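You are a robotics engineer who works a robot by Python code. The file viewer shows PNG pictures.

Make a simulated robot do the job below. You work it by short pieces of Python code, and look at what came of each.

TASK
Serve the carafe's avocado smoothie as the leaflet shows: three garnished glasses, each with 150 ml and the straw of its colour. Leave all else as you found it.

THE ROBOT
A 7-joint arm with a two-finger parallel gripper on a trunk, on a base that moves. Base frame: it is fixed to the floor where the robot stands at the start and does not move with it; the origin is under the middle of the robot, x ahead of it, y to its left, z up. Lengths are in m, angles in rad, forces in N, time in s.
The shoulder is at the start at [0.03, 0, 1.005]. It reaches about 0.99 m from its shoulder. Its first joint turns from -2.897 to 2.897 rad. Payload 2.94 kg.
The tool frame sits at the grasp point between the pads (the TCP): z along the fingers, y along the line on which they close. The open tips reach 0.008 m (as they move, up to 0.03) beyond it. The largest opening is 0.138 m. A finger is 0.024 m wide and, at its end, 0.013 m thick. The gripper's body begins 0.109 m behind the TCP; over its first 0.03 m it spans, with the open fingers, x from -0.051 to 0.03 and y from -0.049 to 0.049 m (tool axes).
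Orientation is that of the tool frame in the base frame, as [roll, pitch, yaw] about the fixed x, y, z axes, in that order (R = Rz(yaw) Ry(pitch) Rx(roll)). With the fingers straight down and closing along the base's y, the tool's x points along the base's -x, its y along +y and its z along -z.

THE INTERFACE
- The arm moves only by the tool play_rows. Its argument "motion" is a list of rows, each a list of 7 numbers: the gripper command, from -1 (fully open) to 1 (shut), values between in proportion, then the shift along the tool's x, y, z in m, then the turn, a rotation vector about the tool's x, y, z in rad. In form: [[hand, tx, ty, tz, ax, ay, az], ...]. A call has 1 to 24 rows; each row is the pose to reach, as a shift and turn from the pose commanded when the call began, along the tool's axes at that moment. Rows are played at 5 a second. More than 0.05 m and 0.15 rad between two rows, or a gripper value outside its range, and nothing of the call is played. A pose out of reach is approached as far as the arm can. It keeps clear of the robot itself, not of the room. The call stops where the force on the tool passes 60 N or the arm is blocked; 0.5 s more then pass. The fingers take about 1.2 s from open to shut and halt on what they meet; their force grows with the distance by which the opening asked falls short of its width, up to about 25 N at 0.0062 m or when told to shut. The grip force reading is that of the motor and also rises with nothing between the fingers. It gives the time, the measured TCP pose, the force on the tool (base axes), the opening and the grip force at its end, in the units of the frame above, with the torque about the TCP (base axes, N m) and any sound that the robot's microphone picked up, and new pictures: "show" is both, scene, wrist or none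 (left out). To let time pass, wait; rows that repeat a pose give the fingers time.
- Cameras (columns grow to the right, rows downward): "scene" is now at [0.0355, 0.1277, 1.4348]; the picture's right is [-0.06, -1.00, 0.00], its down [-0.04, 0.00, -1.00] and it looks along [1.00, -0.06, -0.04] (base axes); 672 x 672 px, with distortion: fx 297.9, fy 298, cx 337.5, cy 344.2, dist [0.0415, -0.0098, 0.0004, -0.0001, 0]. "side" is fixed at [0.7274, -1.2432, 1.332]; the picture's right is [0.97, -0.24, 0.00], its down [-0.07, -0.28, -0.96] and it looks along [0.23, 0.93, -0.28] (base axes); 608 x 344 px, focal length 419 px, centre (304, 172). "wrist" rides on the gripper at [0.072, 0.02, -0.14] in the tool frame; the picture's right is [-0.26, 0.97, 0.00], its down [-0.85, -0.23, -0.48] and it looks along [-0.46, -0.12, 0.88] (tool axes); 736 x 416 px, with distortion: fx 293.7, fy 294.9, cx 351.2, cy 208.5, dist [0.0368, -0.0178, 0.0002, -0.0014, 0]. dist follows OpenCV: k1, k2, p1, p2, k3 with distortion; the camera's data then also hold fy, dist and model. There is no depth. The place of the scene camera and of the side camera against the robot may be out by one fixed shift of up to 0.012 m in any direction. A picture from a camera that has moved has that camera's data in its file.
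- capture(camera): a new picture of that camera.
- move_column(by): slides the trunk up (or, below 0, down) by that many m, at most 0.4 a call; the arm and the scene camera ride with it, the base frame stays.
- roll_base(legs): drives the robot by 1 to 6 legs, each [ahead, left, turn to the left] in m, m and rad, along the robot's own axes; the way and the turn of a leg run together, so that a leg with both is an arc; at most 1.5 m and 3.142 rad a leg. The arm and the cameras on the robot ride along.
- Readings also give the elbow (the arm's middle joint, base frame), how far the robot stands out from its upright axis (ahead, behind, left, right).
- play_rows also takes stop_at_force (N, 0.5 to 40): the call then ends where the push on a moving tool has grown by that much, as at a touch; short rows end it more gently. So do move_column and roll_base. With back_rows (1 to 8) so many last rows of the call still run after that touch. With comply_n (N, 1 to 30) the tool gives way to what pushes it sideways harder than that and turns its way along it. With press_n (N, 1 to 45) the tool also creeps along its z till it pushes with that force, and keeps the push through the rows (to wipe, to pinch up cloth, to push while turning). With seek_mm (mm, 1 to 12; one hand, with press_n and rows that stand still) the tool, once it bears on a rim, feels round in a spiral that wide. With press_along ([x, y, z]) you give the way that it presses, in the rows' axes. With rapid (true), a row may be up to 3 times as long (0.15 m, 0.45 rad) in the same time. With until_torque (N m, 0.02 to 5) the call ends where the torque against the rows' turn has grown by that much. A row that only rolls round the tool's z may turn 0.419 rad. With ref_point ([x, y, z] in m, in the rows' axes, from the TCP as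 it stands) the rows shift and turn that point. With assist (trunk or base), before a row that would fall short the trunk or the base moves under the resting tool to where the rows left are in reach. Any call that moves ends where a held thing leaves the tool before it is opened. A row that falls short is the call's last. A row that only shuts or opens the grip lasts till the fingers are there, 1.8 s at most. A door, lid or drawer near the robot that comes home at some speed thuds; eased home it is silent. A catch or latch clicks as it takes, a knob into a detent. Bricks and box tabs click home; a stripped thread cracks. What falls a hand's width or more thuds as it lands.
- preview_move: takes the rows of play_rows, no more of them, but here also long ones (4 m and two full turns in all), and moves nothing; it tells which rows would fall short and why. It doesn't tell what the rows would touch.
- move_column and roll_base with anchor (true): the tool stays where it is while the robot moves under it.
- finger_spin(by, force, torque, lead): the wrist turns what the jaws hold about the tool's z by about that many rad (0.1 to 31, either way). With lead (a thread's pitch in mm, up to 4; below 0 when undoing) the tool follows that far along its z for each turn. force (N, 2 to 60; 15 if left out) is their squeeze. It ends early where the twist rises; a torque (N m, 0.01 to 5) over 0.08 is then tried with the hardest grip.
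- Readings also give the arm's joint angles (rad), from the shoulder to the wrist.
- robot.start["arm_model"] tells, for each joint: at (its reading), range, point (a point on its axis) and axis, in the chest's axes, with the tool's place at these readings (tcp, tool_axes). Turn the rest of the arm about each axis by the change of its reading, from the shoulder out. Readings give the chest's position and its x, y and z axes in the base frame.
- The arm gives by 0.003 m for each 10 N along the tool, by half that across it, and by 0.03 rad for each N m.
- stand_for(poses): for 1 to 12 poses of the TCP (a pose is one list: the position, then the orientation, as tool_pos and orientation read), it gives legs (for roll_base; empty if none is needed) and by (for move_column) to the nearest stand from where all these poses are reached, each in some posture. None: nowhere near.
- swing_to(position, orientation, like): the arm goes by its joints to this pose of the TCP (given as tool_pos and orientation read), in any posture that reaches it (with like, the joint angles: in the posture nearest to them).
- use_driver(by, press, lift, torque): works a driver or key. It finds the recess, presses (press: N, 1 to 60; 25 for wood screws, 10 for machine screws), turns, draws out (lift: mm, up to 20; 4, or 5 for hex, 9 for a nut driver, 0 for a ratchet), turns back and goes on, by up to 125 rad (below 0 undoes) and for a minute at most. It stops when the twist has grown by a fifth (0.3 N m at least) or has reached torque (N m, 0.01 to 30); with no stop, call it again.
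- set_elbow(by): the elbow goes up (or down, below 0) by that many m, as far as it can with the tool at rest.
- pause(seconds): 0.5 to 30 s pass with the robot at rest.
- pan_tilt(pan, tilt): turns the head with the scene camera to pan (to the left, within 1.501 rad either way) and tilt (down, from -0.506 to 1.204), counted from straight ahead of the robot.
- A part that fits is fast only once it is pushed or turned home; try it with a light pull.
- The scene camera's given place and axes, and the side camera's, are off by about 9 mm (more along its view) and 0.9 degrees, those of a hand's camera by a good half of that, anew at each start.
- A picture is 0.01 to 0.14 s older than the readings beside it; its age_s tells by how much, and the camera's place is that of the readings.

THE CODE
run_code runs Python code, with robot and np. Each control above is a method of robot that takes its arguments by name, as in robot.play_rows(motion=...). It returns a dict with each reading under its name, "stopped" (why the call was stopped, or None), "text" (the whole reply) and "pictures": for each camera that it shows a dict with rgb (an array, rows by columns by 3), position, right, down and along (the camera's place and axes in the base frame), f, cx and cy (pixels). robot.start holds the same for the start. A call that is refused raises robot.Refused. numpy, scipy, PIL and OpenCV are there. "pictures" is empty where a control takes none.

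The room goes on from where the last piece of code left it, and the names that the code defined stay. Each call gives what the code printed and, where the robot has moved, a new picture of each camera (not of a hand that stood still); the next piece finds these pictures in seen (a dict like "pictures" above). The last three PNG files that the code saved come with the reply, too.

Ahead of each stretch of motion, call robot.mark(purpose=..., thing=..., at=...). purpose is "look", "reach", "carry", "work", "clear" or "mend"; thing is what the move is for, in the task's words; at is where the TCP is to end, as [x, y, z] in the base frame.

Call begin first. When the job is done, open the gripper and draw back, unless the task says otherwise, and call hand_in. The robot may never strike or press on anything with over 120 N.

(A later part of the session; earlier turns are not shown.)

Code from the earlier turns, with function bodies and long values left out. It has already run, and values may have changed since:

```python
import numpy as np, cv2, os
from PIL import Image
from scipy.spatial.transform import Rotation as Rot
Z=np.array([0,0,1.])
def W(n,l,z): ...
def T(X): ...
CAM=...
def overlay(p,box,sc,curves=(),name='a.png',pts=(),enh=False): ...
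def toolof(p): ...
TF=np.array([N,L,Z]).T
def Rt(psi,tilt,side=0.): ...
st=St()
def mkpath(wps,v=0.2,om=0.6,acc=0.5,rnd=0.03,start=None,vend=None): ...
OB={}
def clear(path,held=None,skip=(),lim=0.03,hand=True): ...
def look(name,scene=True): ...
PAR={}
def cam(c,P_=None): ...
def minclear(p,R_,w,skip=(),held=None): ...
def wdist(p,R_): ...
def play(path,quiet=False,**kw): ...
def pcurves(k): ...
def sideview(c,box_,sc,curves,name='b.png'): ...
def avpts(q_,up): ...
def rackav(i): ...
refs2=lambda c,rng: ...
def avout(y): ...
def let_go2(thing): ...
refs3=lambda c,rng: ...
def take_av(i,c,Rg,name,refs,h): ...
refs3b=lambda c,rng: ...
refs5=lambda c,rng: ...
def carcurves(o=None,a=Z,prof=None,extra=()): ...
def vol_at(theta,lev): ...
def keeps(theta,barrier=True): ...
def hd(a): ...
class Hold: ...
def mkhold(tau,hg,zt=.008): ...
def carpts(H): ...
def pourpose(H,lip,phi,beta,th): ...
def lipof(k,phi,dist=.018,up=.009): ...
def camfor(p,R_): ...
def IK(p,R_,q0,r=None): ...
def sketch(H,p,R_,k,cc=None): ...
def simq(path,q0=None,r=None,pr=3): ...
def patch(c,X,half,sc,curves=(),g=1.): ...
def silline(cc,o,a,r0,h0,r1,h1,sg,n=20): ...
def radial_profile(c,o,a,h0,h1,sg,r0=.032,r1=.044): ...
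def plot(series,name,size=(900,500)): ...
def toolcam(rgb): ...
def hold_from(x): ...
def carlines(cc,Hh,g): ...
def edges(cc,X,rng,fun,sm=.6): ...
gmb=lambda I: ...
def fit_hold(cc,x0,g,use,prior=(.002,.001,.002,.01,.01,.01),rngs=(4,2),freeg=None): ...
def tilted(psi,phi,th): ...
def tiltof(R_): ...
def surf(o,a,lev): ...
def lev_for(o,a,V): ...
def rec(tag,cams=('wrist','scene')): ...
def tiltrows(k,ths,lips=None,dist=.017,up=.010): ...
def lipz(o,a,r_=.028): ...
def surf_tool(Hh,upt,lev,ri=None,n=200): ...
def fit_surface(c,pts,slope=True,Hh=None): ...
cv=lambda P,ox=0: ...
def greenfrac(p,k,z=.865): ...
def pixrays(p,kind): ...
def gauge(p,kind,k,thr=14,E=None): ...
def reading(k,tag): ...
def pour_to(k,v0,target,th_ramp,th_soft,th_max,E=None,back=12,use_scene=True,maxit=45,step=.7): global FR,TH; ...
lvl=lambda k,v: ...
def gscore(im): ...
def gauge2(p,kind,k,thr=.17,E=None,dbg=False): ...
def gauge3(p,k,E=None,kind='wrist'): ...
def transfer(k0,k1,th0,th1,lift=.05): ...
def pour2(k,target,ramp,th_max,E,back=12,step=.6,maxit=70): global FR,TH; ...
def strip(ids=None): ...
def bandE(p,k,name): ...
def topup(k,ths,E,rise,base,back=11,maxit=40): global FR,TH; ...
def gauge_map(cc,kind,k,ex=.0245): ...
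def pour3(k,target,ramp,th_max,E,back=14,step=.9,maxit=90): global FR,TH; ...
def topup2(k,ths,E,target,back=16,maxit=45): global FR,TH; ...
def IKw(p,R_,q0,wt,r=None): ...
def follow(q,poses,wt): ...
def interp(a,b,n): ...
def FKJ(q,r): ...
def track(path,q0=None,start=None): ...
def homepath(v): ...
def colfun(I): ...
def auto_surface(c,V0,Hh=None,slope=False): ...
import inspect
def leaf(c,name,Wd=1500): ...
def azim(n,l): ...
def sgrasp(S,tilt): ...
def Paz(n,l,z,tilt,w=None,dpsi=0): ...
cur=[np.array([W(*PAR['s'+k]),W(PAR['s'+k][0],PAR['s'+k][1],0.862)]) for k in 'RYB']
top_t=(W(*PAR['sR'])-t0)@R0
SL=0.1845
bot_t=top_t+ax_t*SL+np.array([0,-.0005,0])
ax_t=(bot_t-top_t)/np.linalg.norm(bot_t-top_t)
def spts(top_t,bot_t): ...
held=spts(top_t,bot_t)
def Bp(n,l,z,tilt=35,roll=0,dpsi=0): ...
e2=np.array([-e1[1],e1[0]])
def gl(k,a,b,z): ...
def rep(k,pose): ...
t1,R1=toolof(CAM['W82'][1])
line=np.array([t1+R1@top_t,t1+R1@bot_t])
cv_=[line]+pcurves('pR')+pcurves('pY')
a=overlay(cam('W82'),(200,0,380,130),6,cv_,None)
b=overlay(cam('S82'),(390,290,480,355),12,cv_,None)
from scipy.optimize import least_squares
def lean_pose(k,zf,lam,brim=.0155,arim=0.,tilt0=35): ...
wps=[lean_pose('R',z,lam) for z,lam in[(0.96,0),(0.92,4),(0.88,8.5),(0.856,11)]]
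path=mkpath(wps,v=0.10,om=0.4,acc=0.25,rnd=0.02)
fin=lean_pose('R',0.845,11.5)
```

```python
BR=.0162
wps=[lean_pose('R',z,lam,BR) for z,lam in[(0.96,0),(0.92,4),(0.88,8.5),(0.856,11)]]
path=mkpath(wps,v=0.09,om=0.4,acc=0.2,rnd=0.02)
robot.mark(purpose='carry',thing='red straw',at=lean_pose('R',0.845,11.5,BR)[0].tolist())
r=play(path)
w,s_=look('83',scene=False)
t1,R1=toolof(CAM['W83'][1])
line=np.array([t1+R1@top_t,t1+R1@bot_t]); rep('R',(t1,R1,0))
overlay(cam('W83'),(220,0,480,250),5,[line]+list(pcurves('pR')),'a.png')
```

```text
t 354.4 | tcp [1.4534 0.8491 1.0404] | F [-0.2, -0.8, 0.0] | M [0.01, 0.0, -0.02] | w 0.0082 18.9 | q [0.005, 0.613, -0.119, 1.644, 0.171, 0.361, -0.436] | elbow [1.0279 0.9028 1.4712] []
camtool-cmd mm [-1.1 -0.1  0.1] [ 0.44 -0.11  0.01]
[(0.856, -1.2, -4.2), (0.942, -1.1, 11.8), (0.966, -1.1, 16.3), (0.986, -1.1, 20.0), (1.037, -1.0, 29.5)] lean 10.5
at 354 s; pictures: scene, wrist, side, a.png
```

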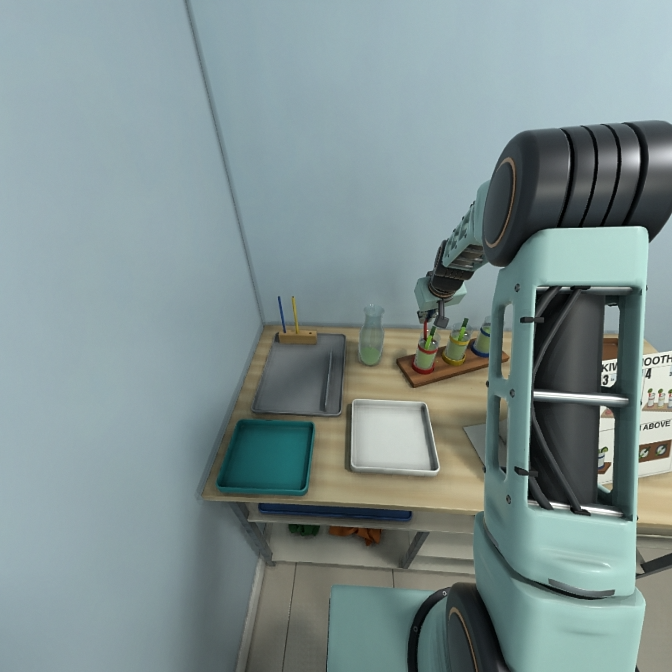

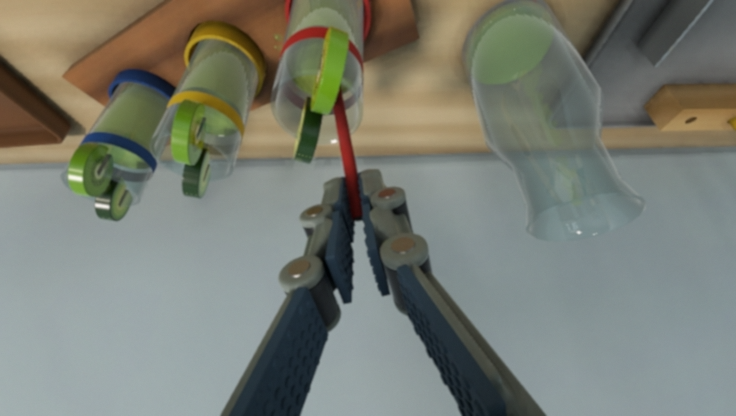

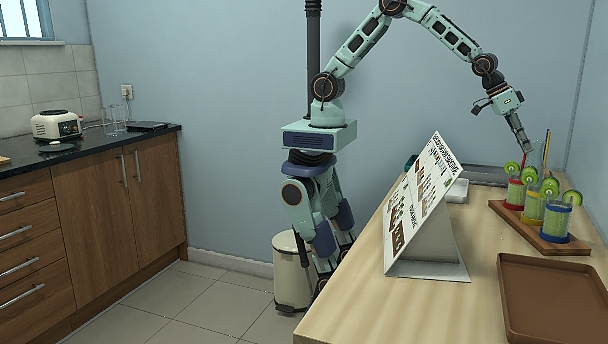

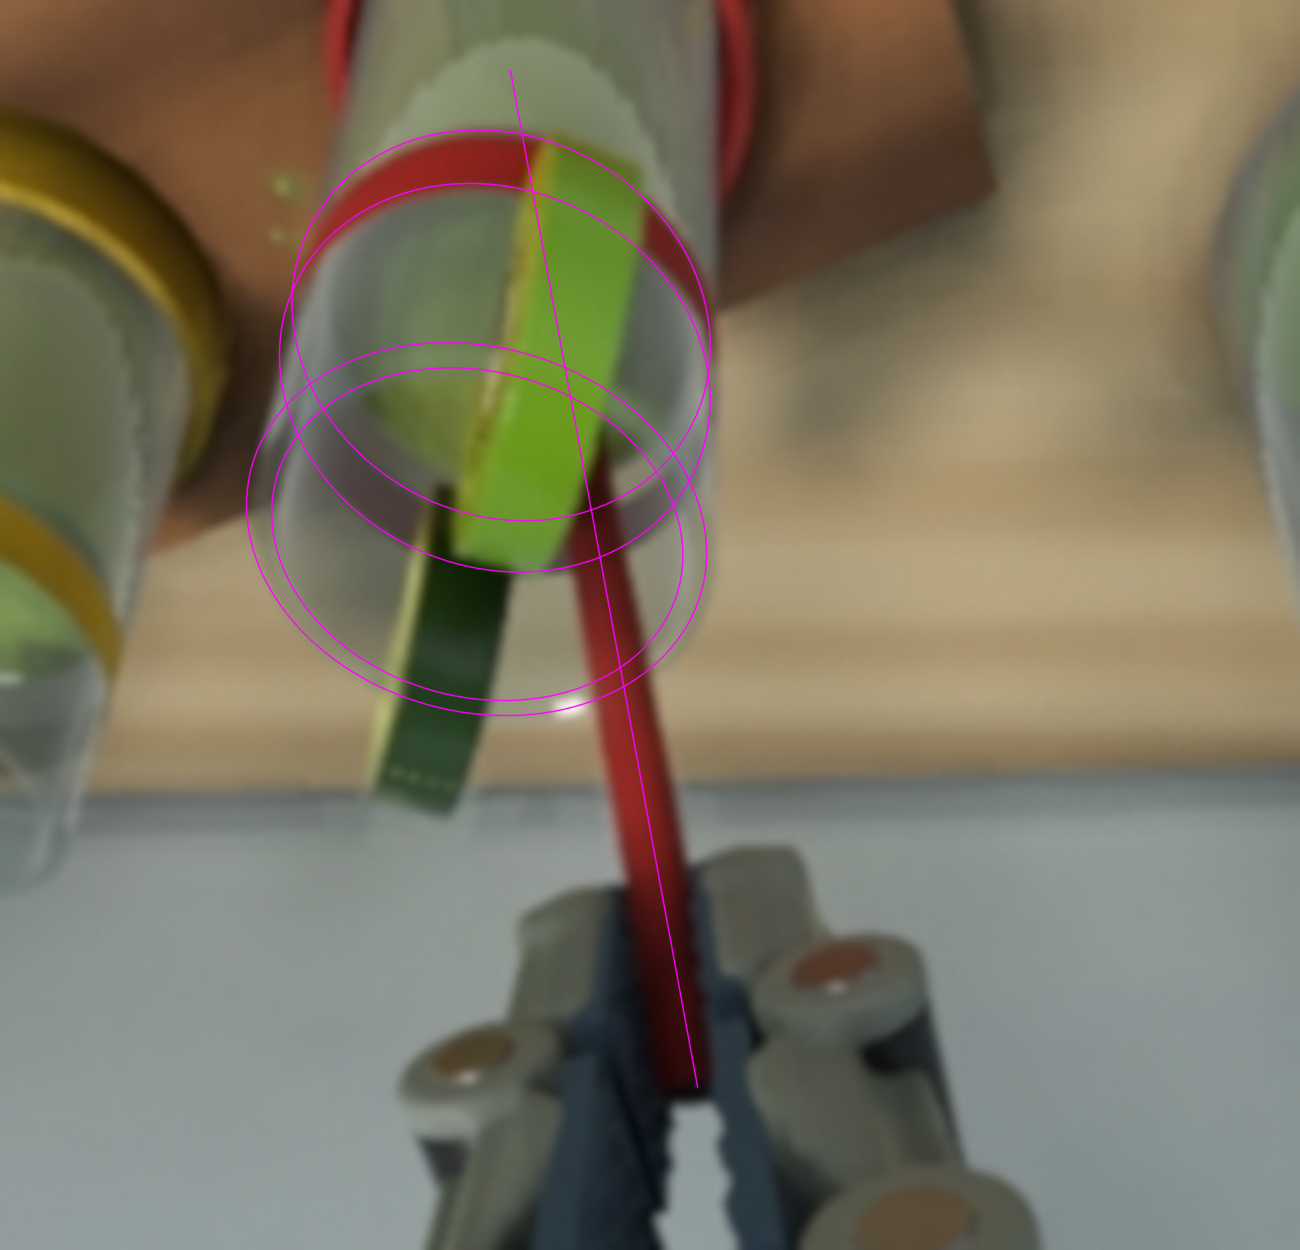

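```python
path=[lean_pose('R',z,11+ (0.856-z)*60,BR+(0.856-z)*.1) for z in (0.853,0.850,0.848,0.8465,0.845,0.8435,0.842,0.8405,0.839)]
robot.mark(purpose='carry',thing='red straw',at=lean_pose('R',0.844,11.7,BR)[0].tolist())
r=play(path,stop_at_force=1.5)
print(r['text'])
w,s_=look('84',scene=False)
t1,R1=toolof(CAM['W84'][1])
line=np.array([t1+R1@top_t,t1+R1@bot_t]); rep('R',(t1,R1,0))
overlay(cam('W84'),(220,0,480,250),5,[line]+list(pcurves('pR')),'a.png')
```

```text
!! stopped in row 7: the force on the tool changed by as much as was asked; the commanded pose now lies on the row's line, as far along as the tool got
t 356.2 | tcp [1.4542 0.8497 1.0286] | F [0.4, -0.2, 0.2] | M [0.04, 0.04, 0.01] | w 0.0082 18.7 | q [0.01, 0.632, -0.108, 1.641, 0.164, 0.353, -0.45] | elbow [1.031  0.9042 1.4657] []
clock: 356.2
tool_pos: [1.675, -0.1761, 1.0286]
orientation: [-2.96, 0.493, 2.789]
contact_force: [0.4, -0.2, 0.2]
wrist_torque: [0.04, 0.04, 0.01]
width: 0.0082
gripper_force: 18.7
joint angles: [0.01, 0.632, -0.108, 1.641, 0.164, 0.353, -0.45]
elbow: [1.3662, 0.1184, 1.4657]
joints allow a turn about the tool's z of: [4.189, -3.491]
trunk travel left (down, up): [-0.413, 0.041]
robot x, y, heading: [1.1498, 0.2828, -0.629]
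stands out: [0.719, 0.283, 0.283, 0.283]
chest position: [1.1498, 0.2807, 1.1924]
chest axes: [[0.809, -0.5878, 0.0001], [0.5878, 0.809, 0.0], [0.0, 0.0, 1.0]]
head pan, tilt: [0.049, 0.749]
stopped in row 7: the force on the tool changed by as much as was asked; the commanded pose now lies on the row's line, as far along as the tool got
camtool-cmd mm [0. 0. 0.] [0. 0. 0.]
[(0.844, -0.9, -6.1), (0.942, -0.7, 13.3), (0.966, -0.7, 18.0), (0.986, -0.6, 22.0), (1.025, -0.6, 29.7)] lean 11.2
at 356 s; pictures: scene, wrist, side, a.png
```

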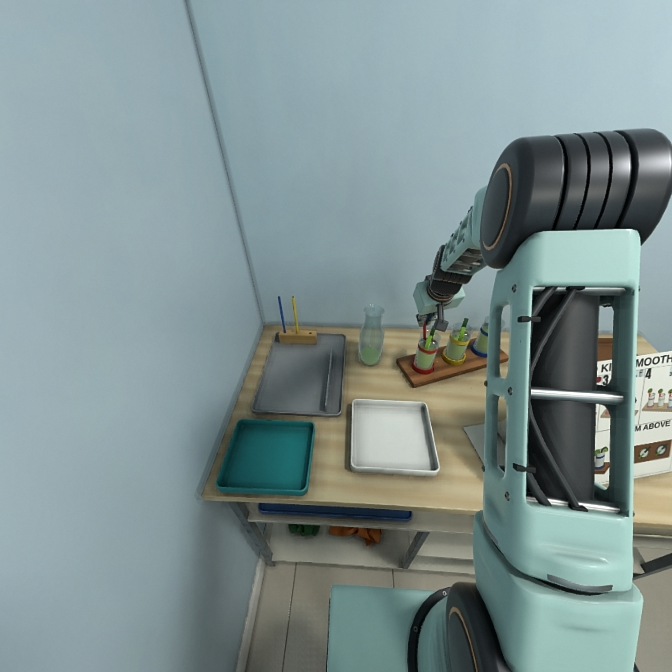

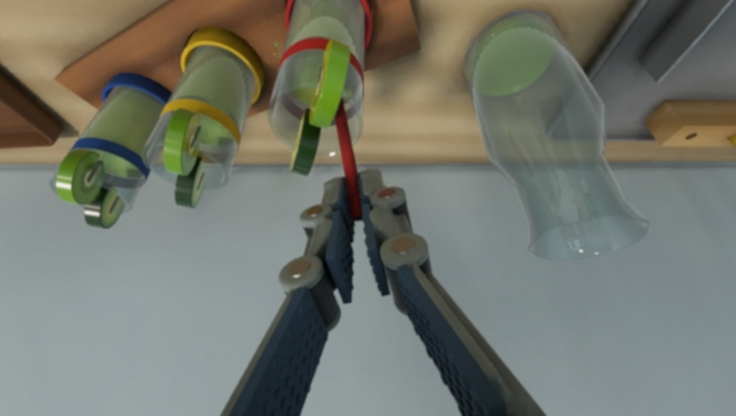

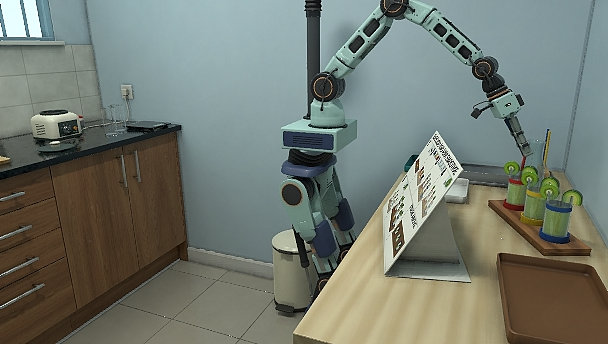

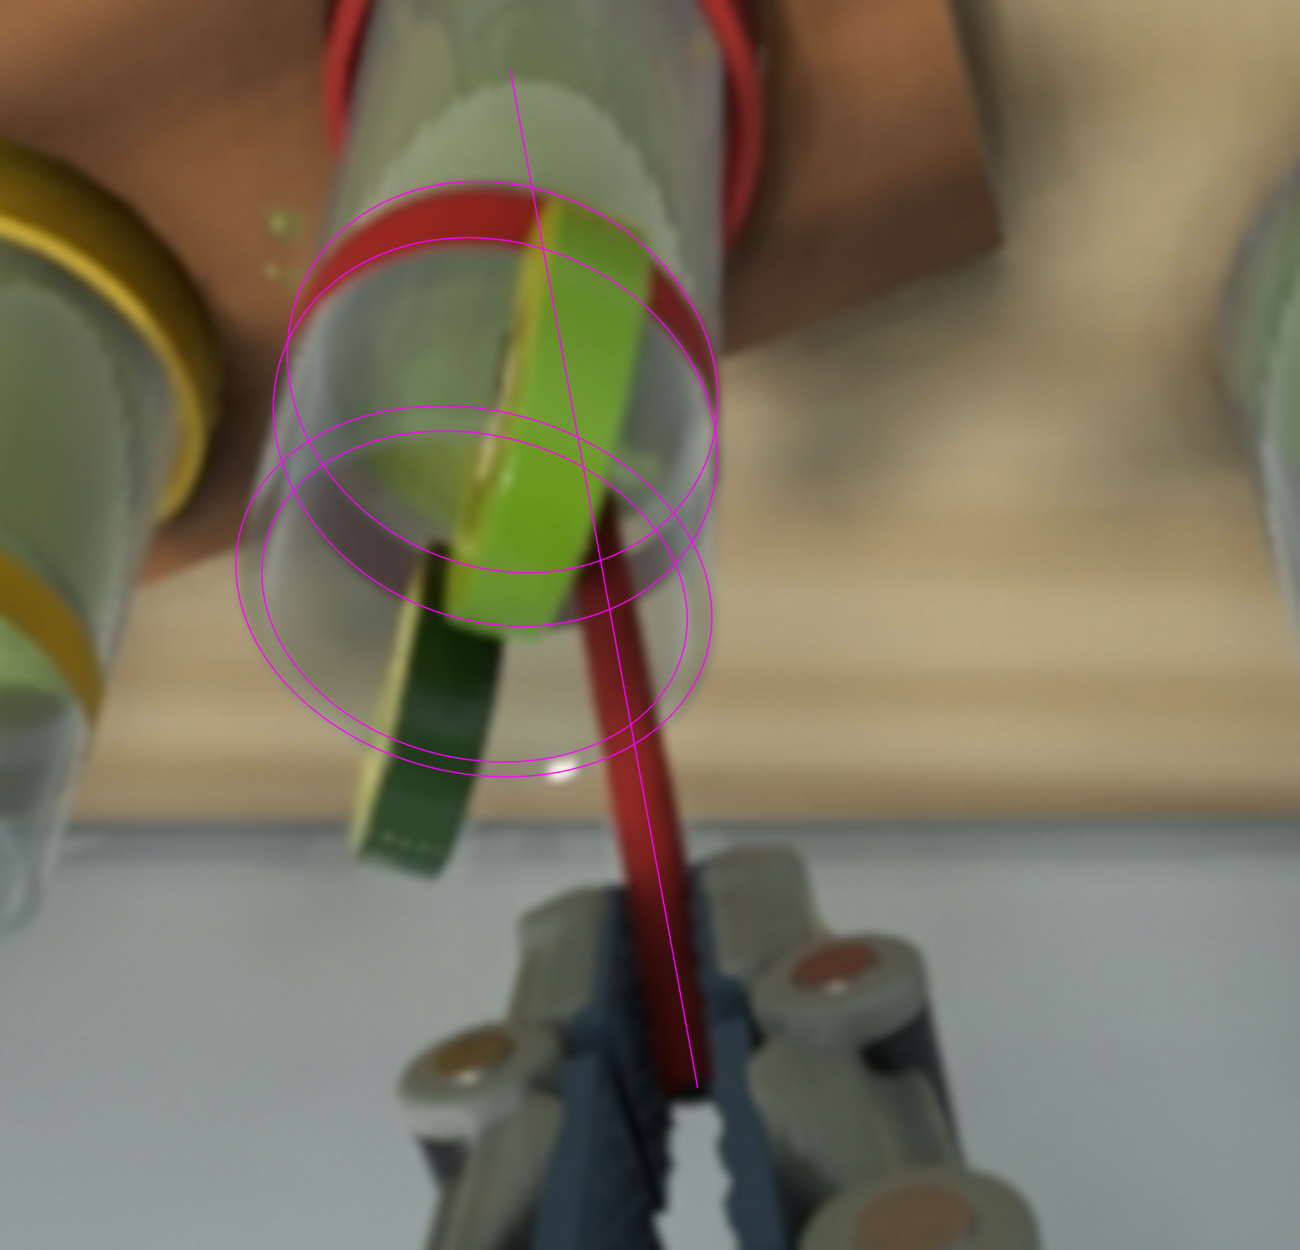

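```python
robot.mark(purpose='clear',thing='red straw',at=(st.p-0.05*st.R[:,2]).tolist())
r=play([(st.p,st.R,0.016),(st.p,st.R,0.03),(st.p-0.002*st.R[:,2],st.R,0.04)])
w,s_=look('85',scene=False)
overlay(cam('W85'),(220,0,480,250),5,list(pcurves('pR')),'a.png')
```

```text
t 357.6 | tcp [1.4525 0.8501 1.0295] | F [-0.2, 0.1, -0.1] | M [0.01, 0.01, 0.0] | w 0.0401 0.0 | q [0.009, 0.627, -0.11, 1.646, 0.159, 0.353, -0.454] | elbow [1.0308 0.9015 1.4667] []
camtool-cmd mm [-0.5 -1.  -1.4] [-0.38  0.09  0.28]
at 358 s; pictures: scene, wrist, side, a.png
```

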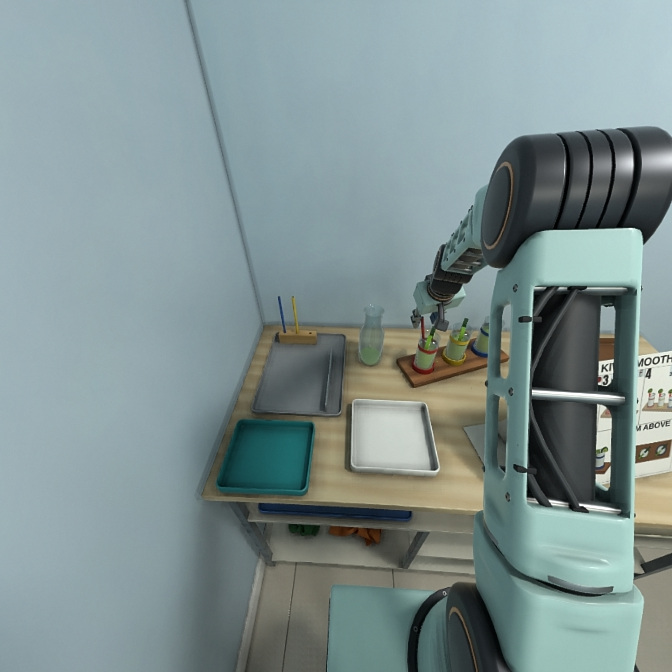

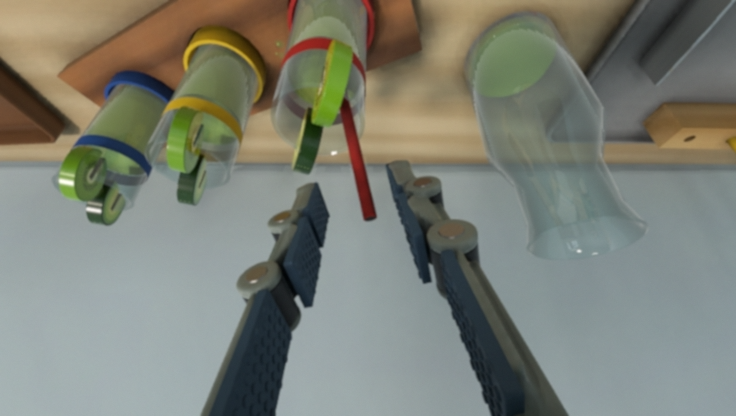

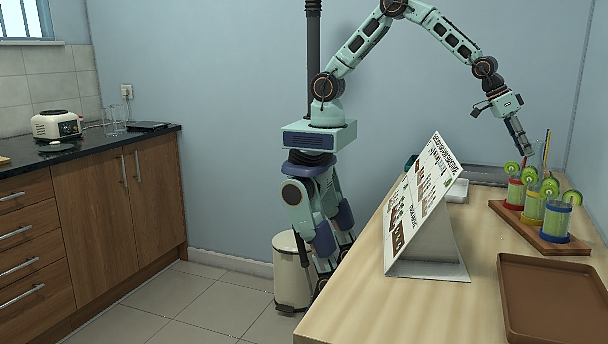

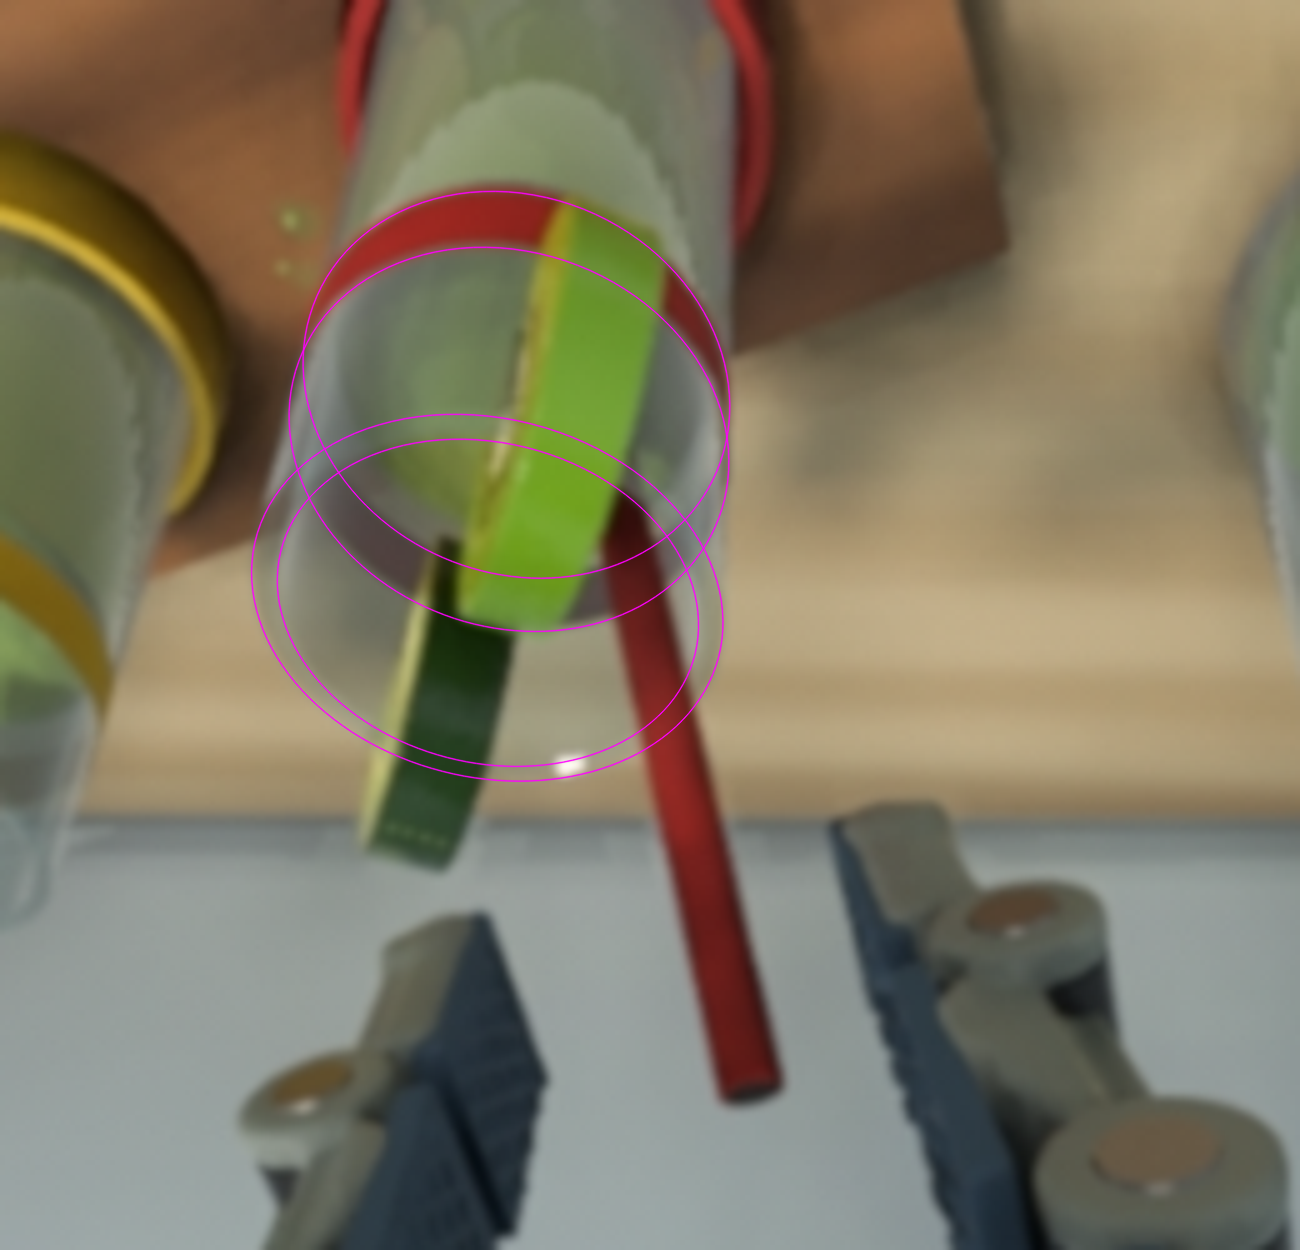

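```python
x=gl('R',0,.030,0); OB['sRp']=('c',x[0],x[1],.012,0.96,1.028)
pg,Rg,psi=sgrasp(PAR['sY'],36); pg=pg-0.0005*Rg[:,1]
comp=TF@np.array([0.0025,-0.0005,0.0008])
pre=pg-0.025*Rg[:,2]+comp
back=st.p-0.05*st.R[:,2]+0.01*Z
wps=[(back,st.R,0.04),Paz(1.46,1.0,1.095,36,0.035),(pg-0.07*Rg[:,2]+comp,Rg,0.024),(pre,Rg,0.022)]
path=mkpath(wps,v=0.2,om=0.6,acc=0.35,rnd=0.04)
clear(path,lim=0.04); print(track(path).round(2)[::3]); print(max(wdist(p,R_) for p,R_,_ in path),wdist(pg+comp+.055*Z,Rg))
```

```text
clear: {'sRp': (np.float64(6.2), 0.0, [0.0, 0.024, 0.026]), 'sY': (np.float64(6.9), 14.0, [0.0, 0.015, 0.025]), 'sB': (np.float64(21.5), 14.0, [-0.008, 0.02, 0.025]), 'kR': (np.float64(29.7), 0.0, [0.008, -0.024, 0.026]), 'aR': (np.float64(30.0), 0.0, [0.008, -0.024, 0.026])} rows 15
[[ 0.01  0.6  -0.11  1.66  0.16  0.37 -0.45]
 [-0.09  0.5  -0.13  1.7   0.17  0.4  -0.35]
 [-0.26  0.54 -0.15  1.63  0.2   0.35 -0.16]
 [-0.38  0.7  -0.14  1.4   0.18  0.42 -0.11]
 [-0.45  0.93 -0.12  1.04  0.16  0.55 -0.09]]
0.671 0.689
at 358 s; pictures: none, as the robot has not moved
```

```python
robot.mark(purpose='reach',thing='yellow straw',at=pg.tolist())
r=play(path)
w,s_=look('86',scene=False)
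t_,R_=toolof(CAM['W86'][1])
print('straw top in tool',((W(*PAR['sY'])-t_)@R_*1000).round(1))
overlay(cam('W86'),(220,0,520,300),4,cur[1:],'a.png')
```

```text
t 361.2 | tcp [1.5473 1.2331 1.0318] | F [0.1, 0.1, 0.0] | M [0.03, 0.0, -0.05] | w 0.0234 0.1 | q [-0.449, 1.031, -0.101, 0.918, 0.127, 0.576, -0.065] | elbow [1.0844 1.0456 1.3489] []
camtool-cmd mm [-3.4 -0.1 -2.3] [-0.42  0.21  0.14]
straw top in tool [-8.4  0.7 29.5]
at 361 s; pictures: scene, wrist, side, a.png
```

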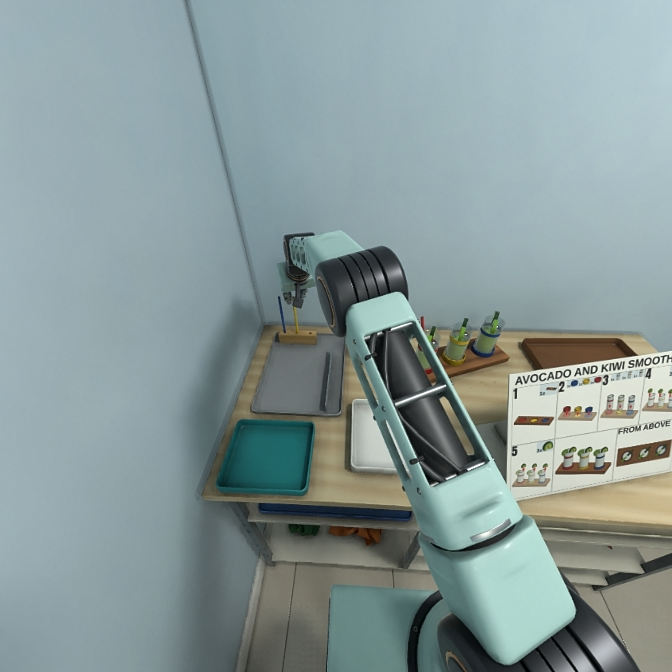

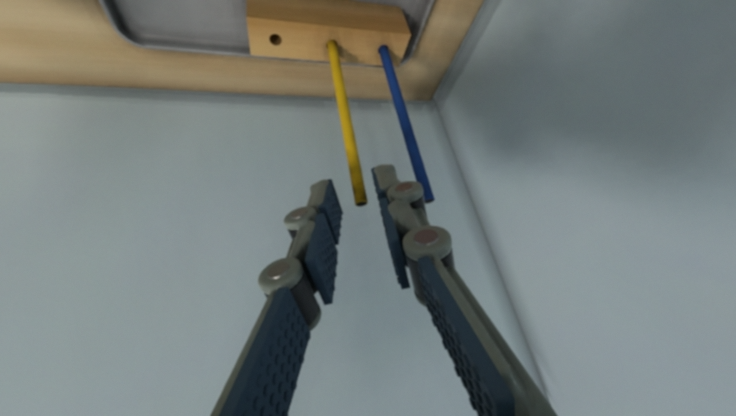

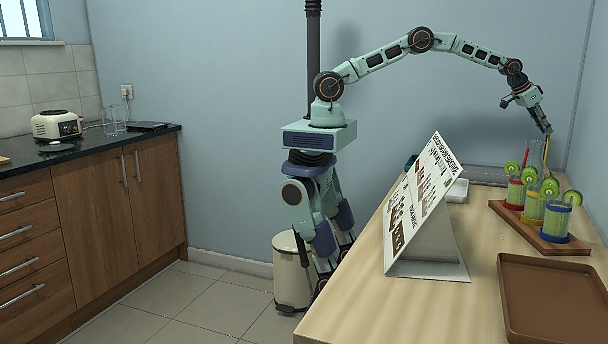

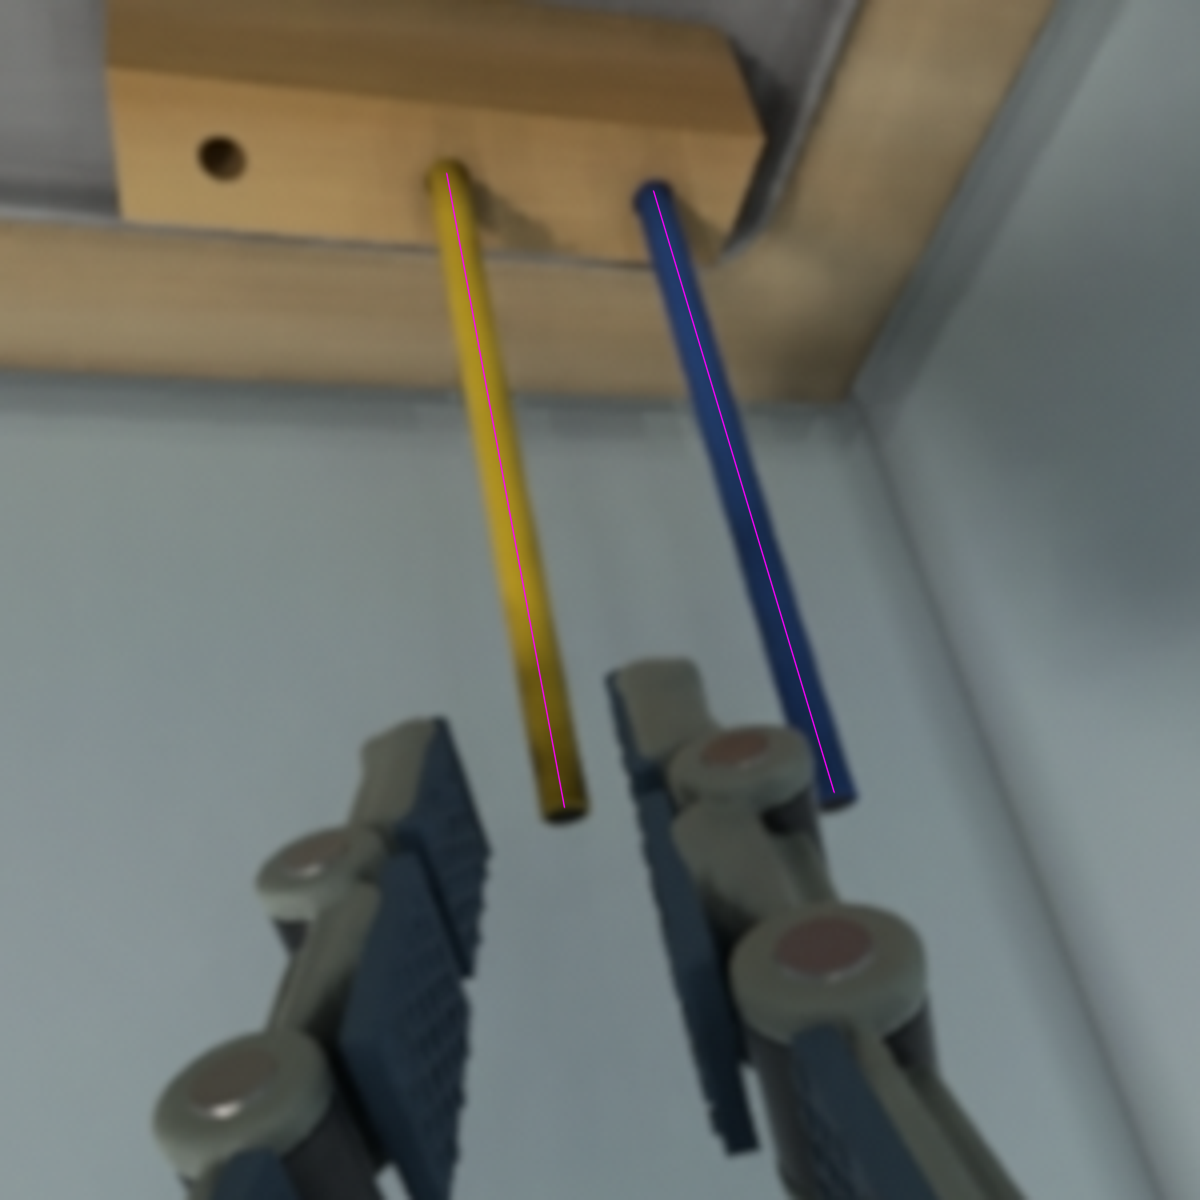

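```python
pg3=st.p+Rg@np.array([-0.0018,0.0003,0.0245])
robot.mark(purpose='reach',thing='yellow straw',at=pg3.tolist())
path=mkpath([(pg3,Rg,0.016)],v=0.04,acc=0.12)+[(pg3,Rg,0.009),(pg3,Rg,0.0035),(pg3,Rg,0.0035),(pg3,Rg,0.0035)]
r=play(path)
w,s_=look('87',scene=False)
t0,R0=toolof(CAM['W87'][1])
print('straw top in tool',((W(*PAR['sY'])-t0)@R0*1000).round(1))
overlay(cam('W87'),(220,0,520,300),4,cur[1:],'a.png')
```

```text
t 363.7 | tcp [1.5619 1.241  1.0136] | F [0.3, 0.3, 0.6] | M [-0.02, 0.02, -0.02] | w 0.0079 20.4 | q [-0.443, 1.129, -0.105, 0.777, 0.126, 0.621, -0.054] | elbow [1.0978 1.051  1.3149] ['mean force: [-0.1, 0.01, 0.16]']
camtool-cmd mm [-2.1  1.  -1.8] [-0.47  0.28  0.15]
straw top in tool [-4.8 -0.1  4.4]
at 364 s; pictures: scene, wrist, side, a.png
```

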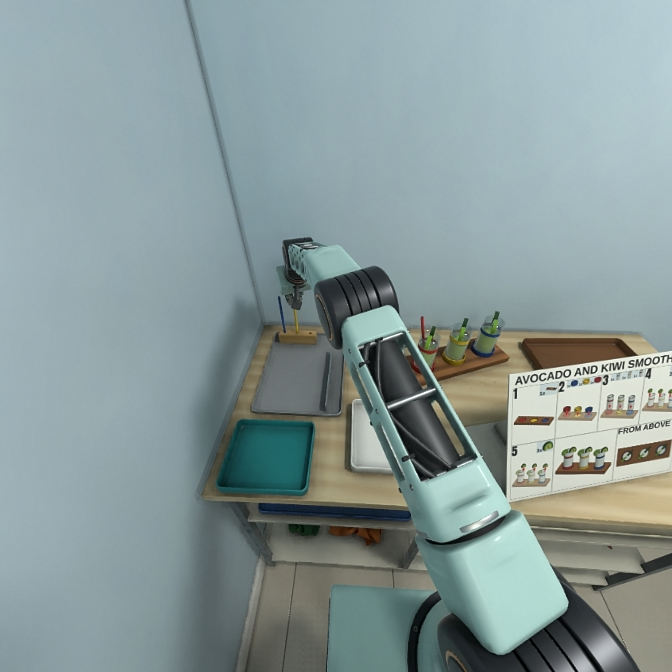

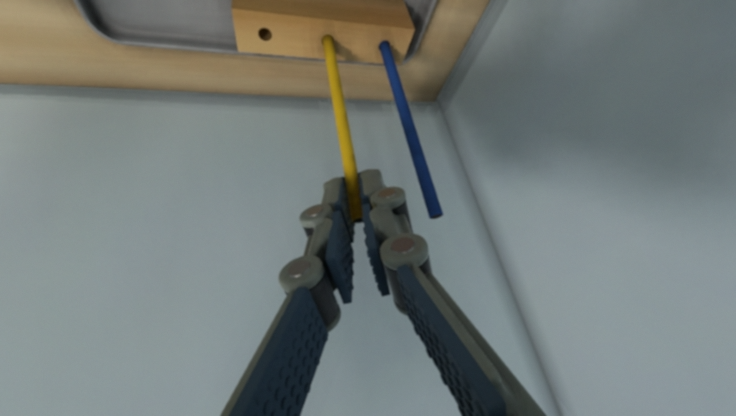

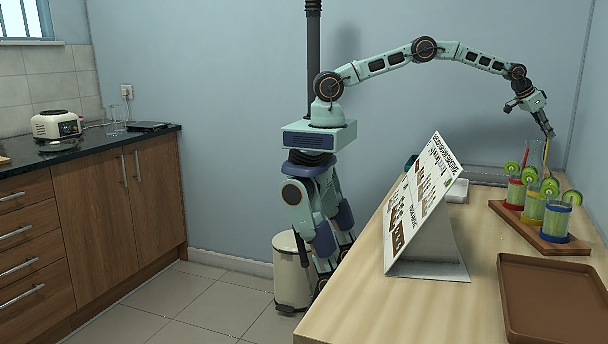

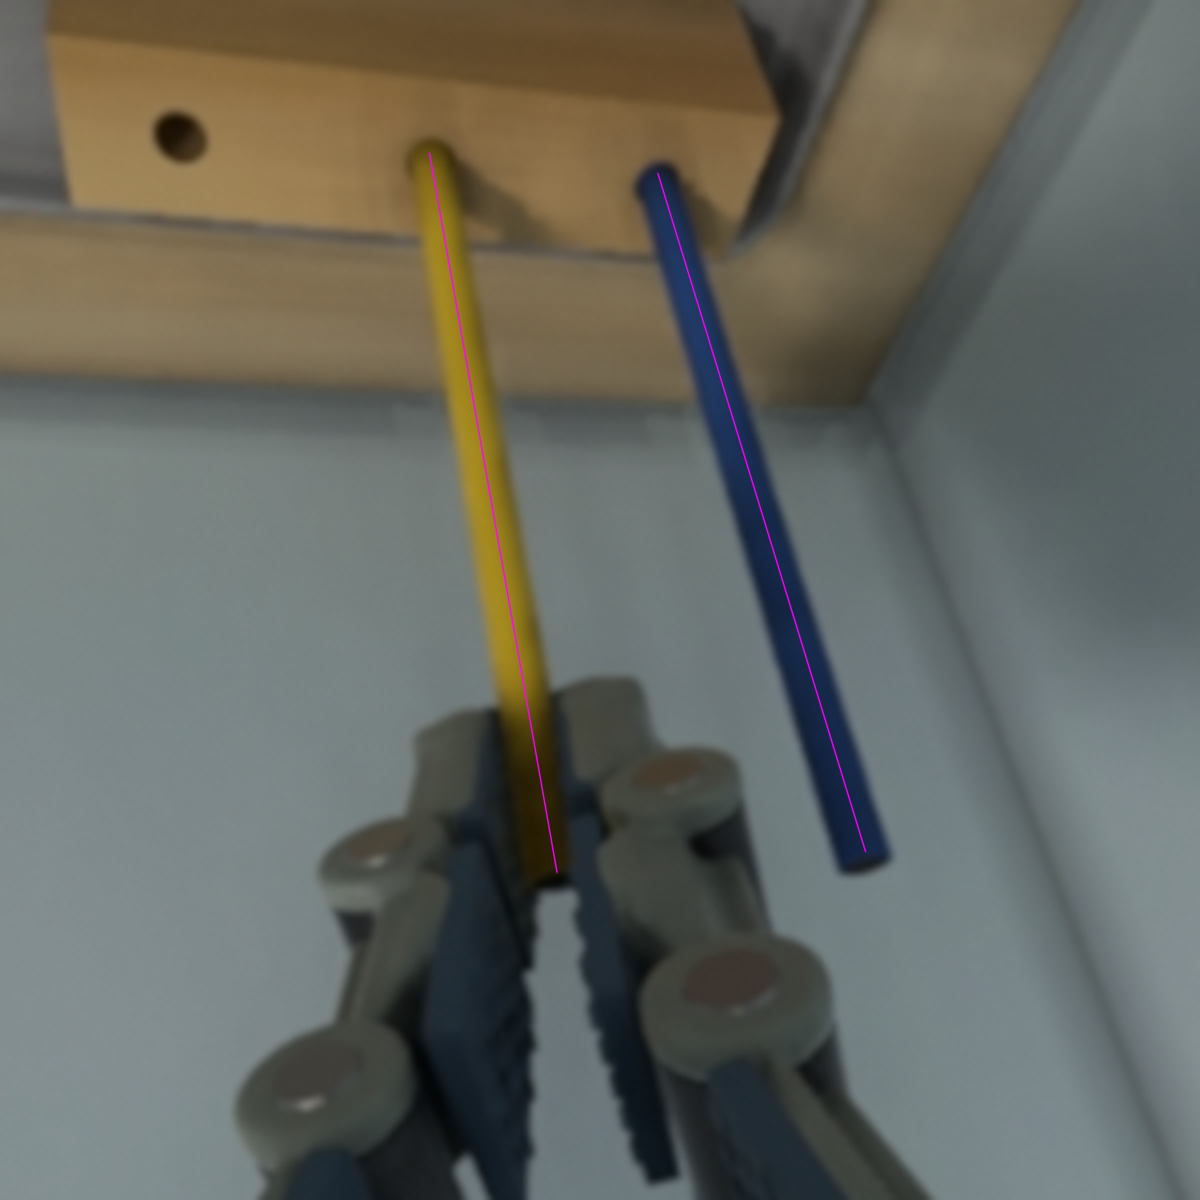

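```python
def straw_in_hand(k,c):
    global top_t,bot_t,ax_t,held
    t0,R0=toolof(CAM[c][1])
    top_t=(W(*PAR['s'+k])-t0)@R0; top_t[1]=-0.0006
    hole_t=(W(PAR['s'+k][0],PAR['s'+k][1],0.862)-t0)@R0
    ax_t=(hole_t-top_t)/np.linalg.norm(hole_t-top_t); bot_t=top_t+ax_t*SL; held=spts(top_t,bot_t)
    print(top_t,ax_t)
straw_in_hand('Y','W87'); OB.pop('sY',None)
tl=np.degrees(np.arctan2(ax_t[0],ax_t[2])); print(tl)
lift=[(st.p+h*Z,Rg,0.0035) for h in(0.003,0.010,0.020,0.032,0.045,0.058)]
b0=T(lift[-1][0]+Rg@bot_t); print(b0)
wps=[Bp(b0[0]-.015,b0[1]-.015,0.93,tl),Bp(1.51,1.13,1.05,tl),Bp(1.49,0.98,1.075,tl),Bp(1.495,0.82,1.07,tl),Bp(*gl('Y',0,.018,1.045),tl),lean_pose('Y',1.0,0,.0158,tilt0=tl)]
path=lift+mkpath(wps,v=0.22,om=0.5,acc=0.45,rnd=0.05,start=lift[-1])
clear(path,held,lim=0.04); clear(path[6:],held,lim=0.04); print(track(path).round(2)[::3]); print([wdist(p,R_) for p,R_,_ in path])
```

```text
[-0.00480896 -0.0006      0.00441908] [0.58156982 0.00896672 0.81344707]
35.56267810764008
[1.571  1.2423 0.8874]
clear: {'blk': (np.float64(-16.1), 0.0, [0.092, 0.001, 0.14]), 'table': (np.float64(11.1), 0.0, [0.1, 0.001, 0.151]), 'kY': (np.float64(17.2), 22.0, [0.1, 0.001, 0.151]), 'aY': (np.float64(19.8), 22.0, [0.1, 0.001, 0.151]), 'sB': (np.float64(24.0), 0.3, [-0.008, 0.011, 0.023]), 'gYp': (np.float64(33.8), 22.0, [0.1, 0.001, 0.151])} rows 23
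clear: {'kY': (np.float64(17.2), 16.0, [0.1, 0.001, 0.151]), 'aY': (np.float64(19.8), 16.0, [0.1, 0.001, 0.151]), 'gYp': (np.float64(33.8), 16.0, [0.1, 0.001, 0.151]), 'blk': (np.float64(35.4), 0.0, [0.1, 0.001, 0.151])} rows 17
[[-0.44  1.12 -0.1   0.78  0.13  0.62 -0.06]
 [-0.44  1.09 -0.1   0.75  0.13  0.67 -0.05]
 [-0.44  1.04 -0.11  0.75  0.13  0.73 -0.05]
 [-0.4   0.76 -0.13  0.99  0.12  0.77 -0.06]
 [-0.33  0.55 -0.17  1.17  0.13  0.81 -0.07]
 [-0.2   0.45 -0.22  1.28  0.15  0.8  -0.09]
 [-0.05  0.48 -0.28  1.26  0.2   0.79 -0.12]
 [ 0.06  0.57 -0.29  1.29  0.25  0.69 -0.17]]
[0.685, 0.686, 0.686, 0.688, 0.689, 0.691, 0.688, 0.681, 0.67, 0.659, 0.651, 0.643, 0.632, 0.622, 0.615, 0.612, 0.611, 0.613, 0.616, 0.619, 0.618, 0.61, 0.606]
at 364 s; pictures: none, as the robot has not moved
```

```python
robot.mark(purpose='carry',thing='yellow straw',at=lean_pose('Y',0.845,11.5,BR,tilt0=tl)[0].tolist())
r=play(path)
w,s_=look('88')
t1,R1=toolof(CAM['W88'][1])
line=np.array([t1+R1@top_t,t1+R1@bot_t]); rep('Y',(t1,R1,0))
cv_=[line]+pcurves('pB')+pcurves('pY')
a=overlay(cam('W88'),(200,0,380,130),6,cv_,None)
b=overlay(cam('S88'),(420,280,510,345),12,cv_,None)
Image.fromarray(np.vstack([a,b])).save('a.png')
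sideview('D',(490,100,590,250),7,cv_,'b.png')
```

```text
t 368.7 | tcp [1.492  0.7393 1.1867] | F [0.7, 0.5, -0.5] | M [0.02, -0.03, 0.0] | w 0.0079 19.6 | q [0.044, 0.569, -0.297, 1.323, 0.251, 0.658, -0.168] | elbow [1.0099 0.8879 1.4797] []
camtool-cmd mm [-0.5  2.6  1.6] [-0.3   0.16 -0.07]
[(1.002, -1.6, 17.0), (0.942, -1.7, 16.6), (0.966, -1.6, 16.7), (0.986, -1.6, 16.9), (1.186, -1.4, 18.0)] lean 0.3
at 369 s; pictures: scene, wrist, side, a.png, b.png
```

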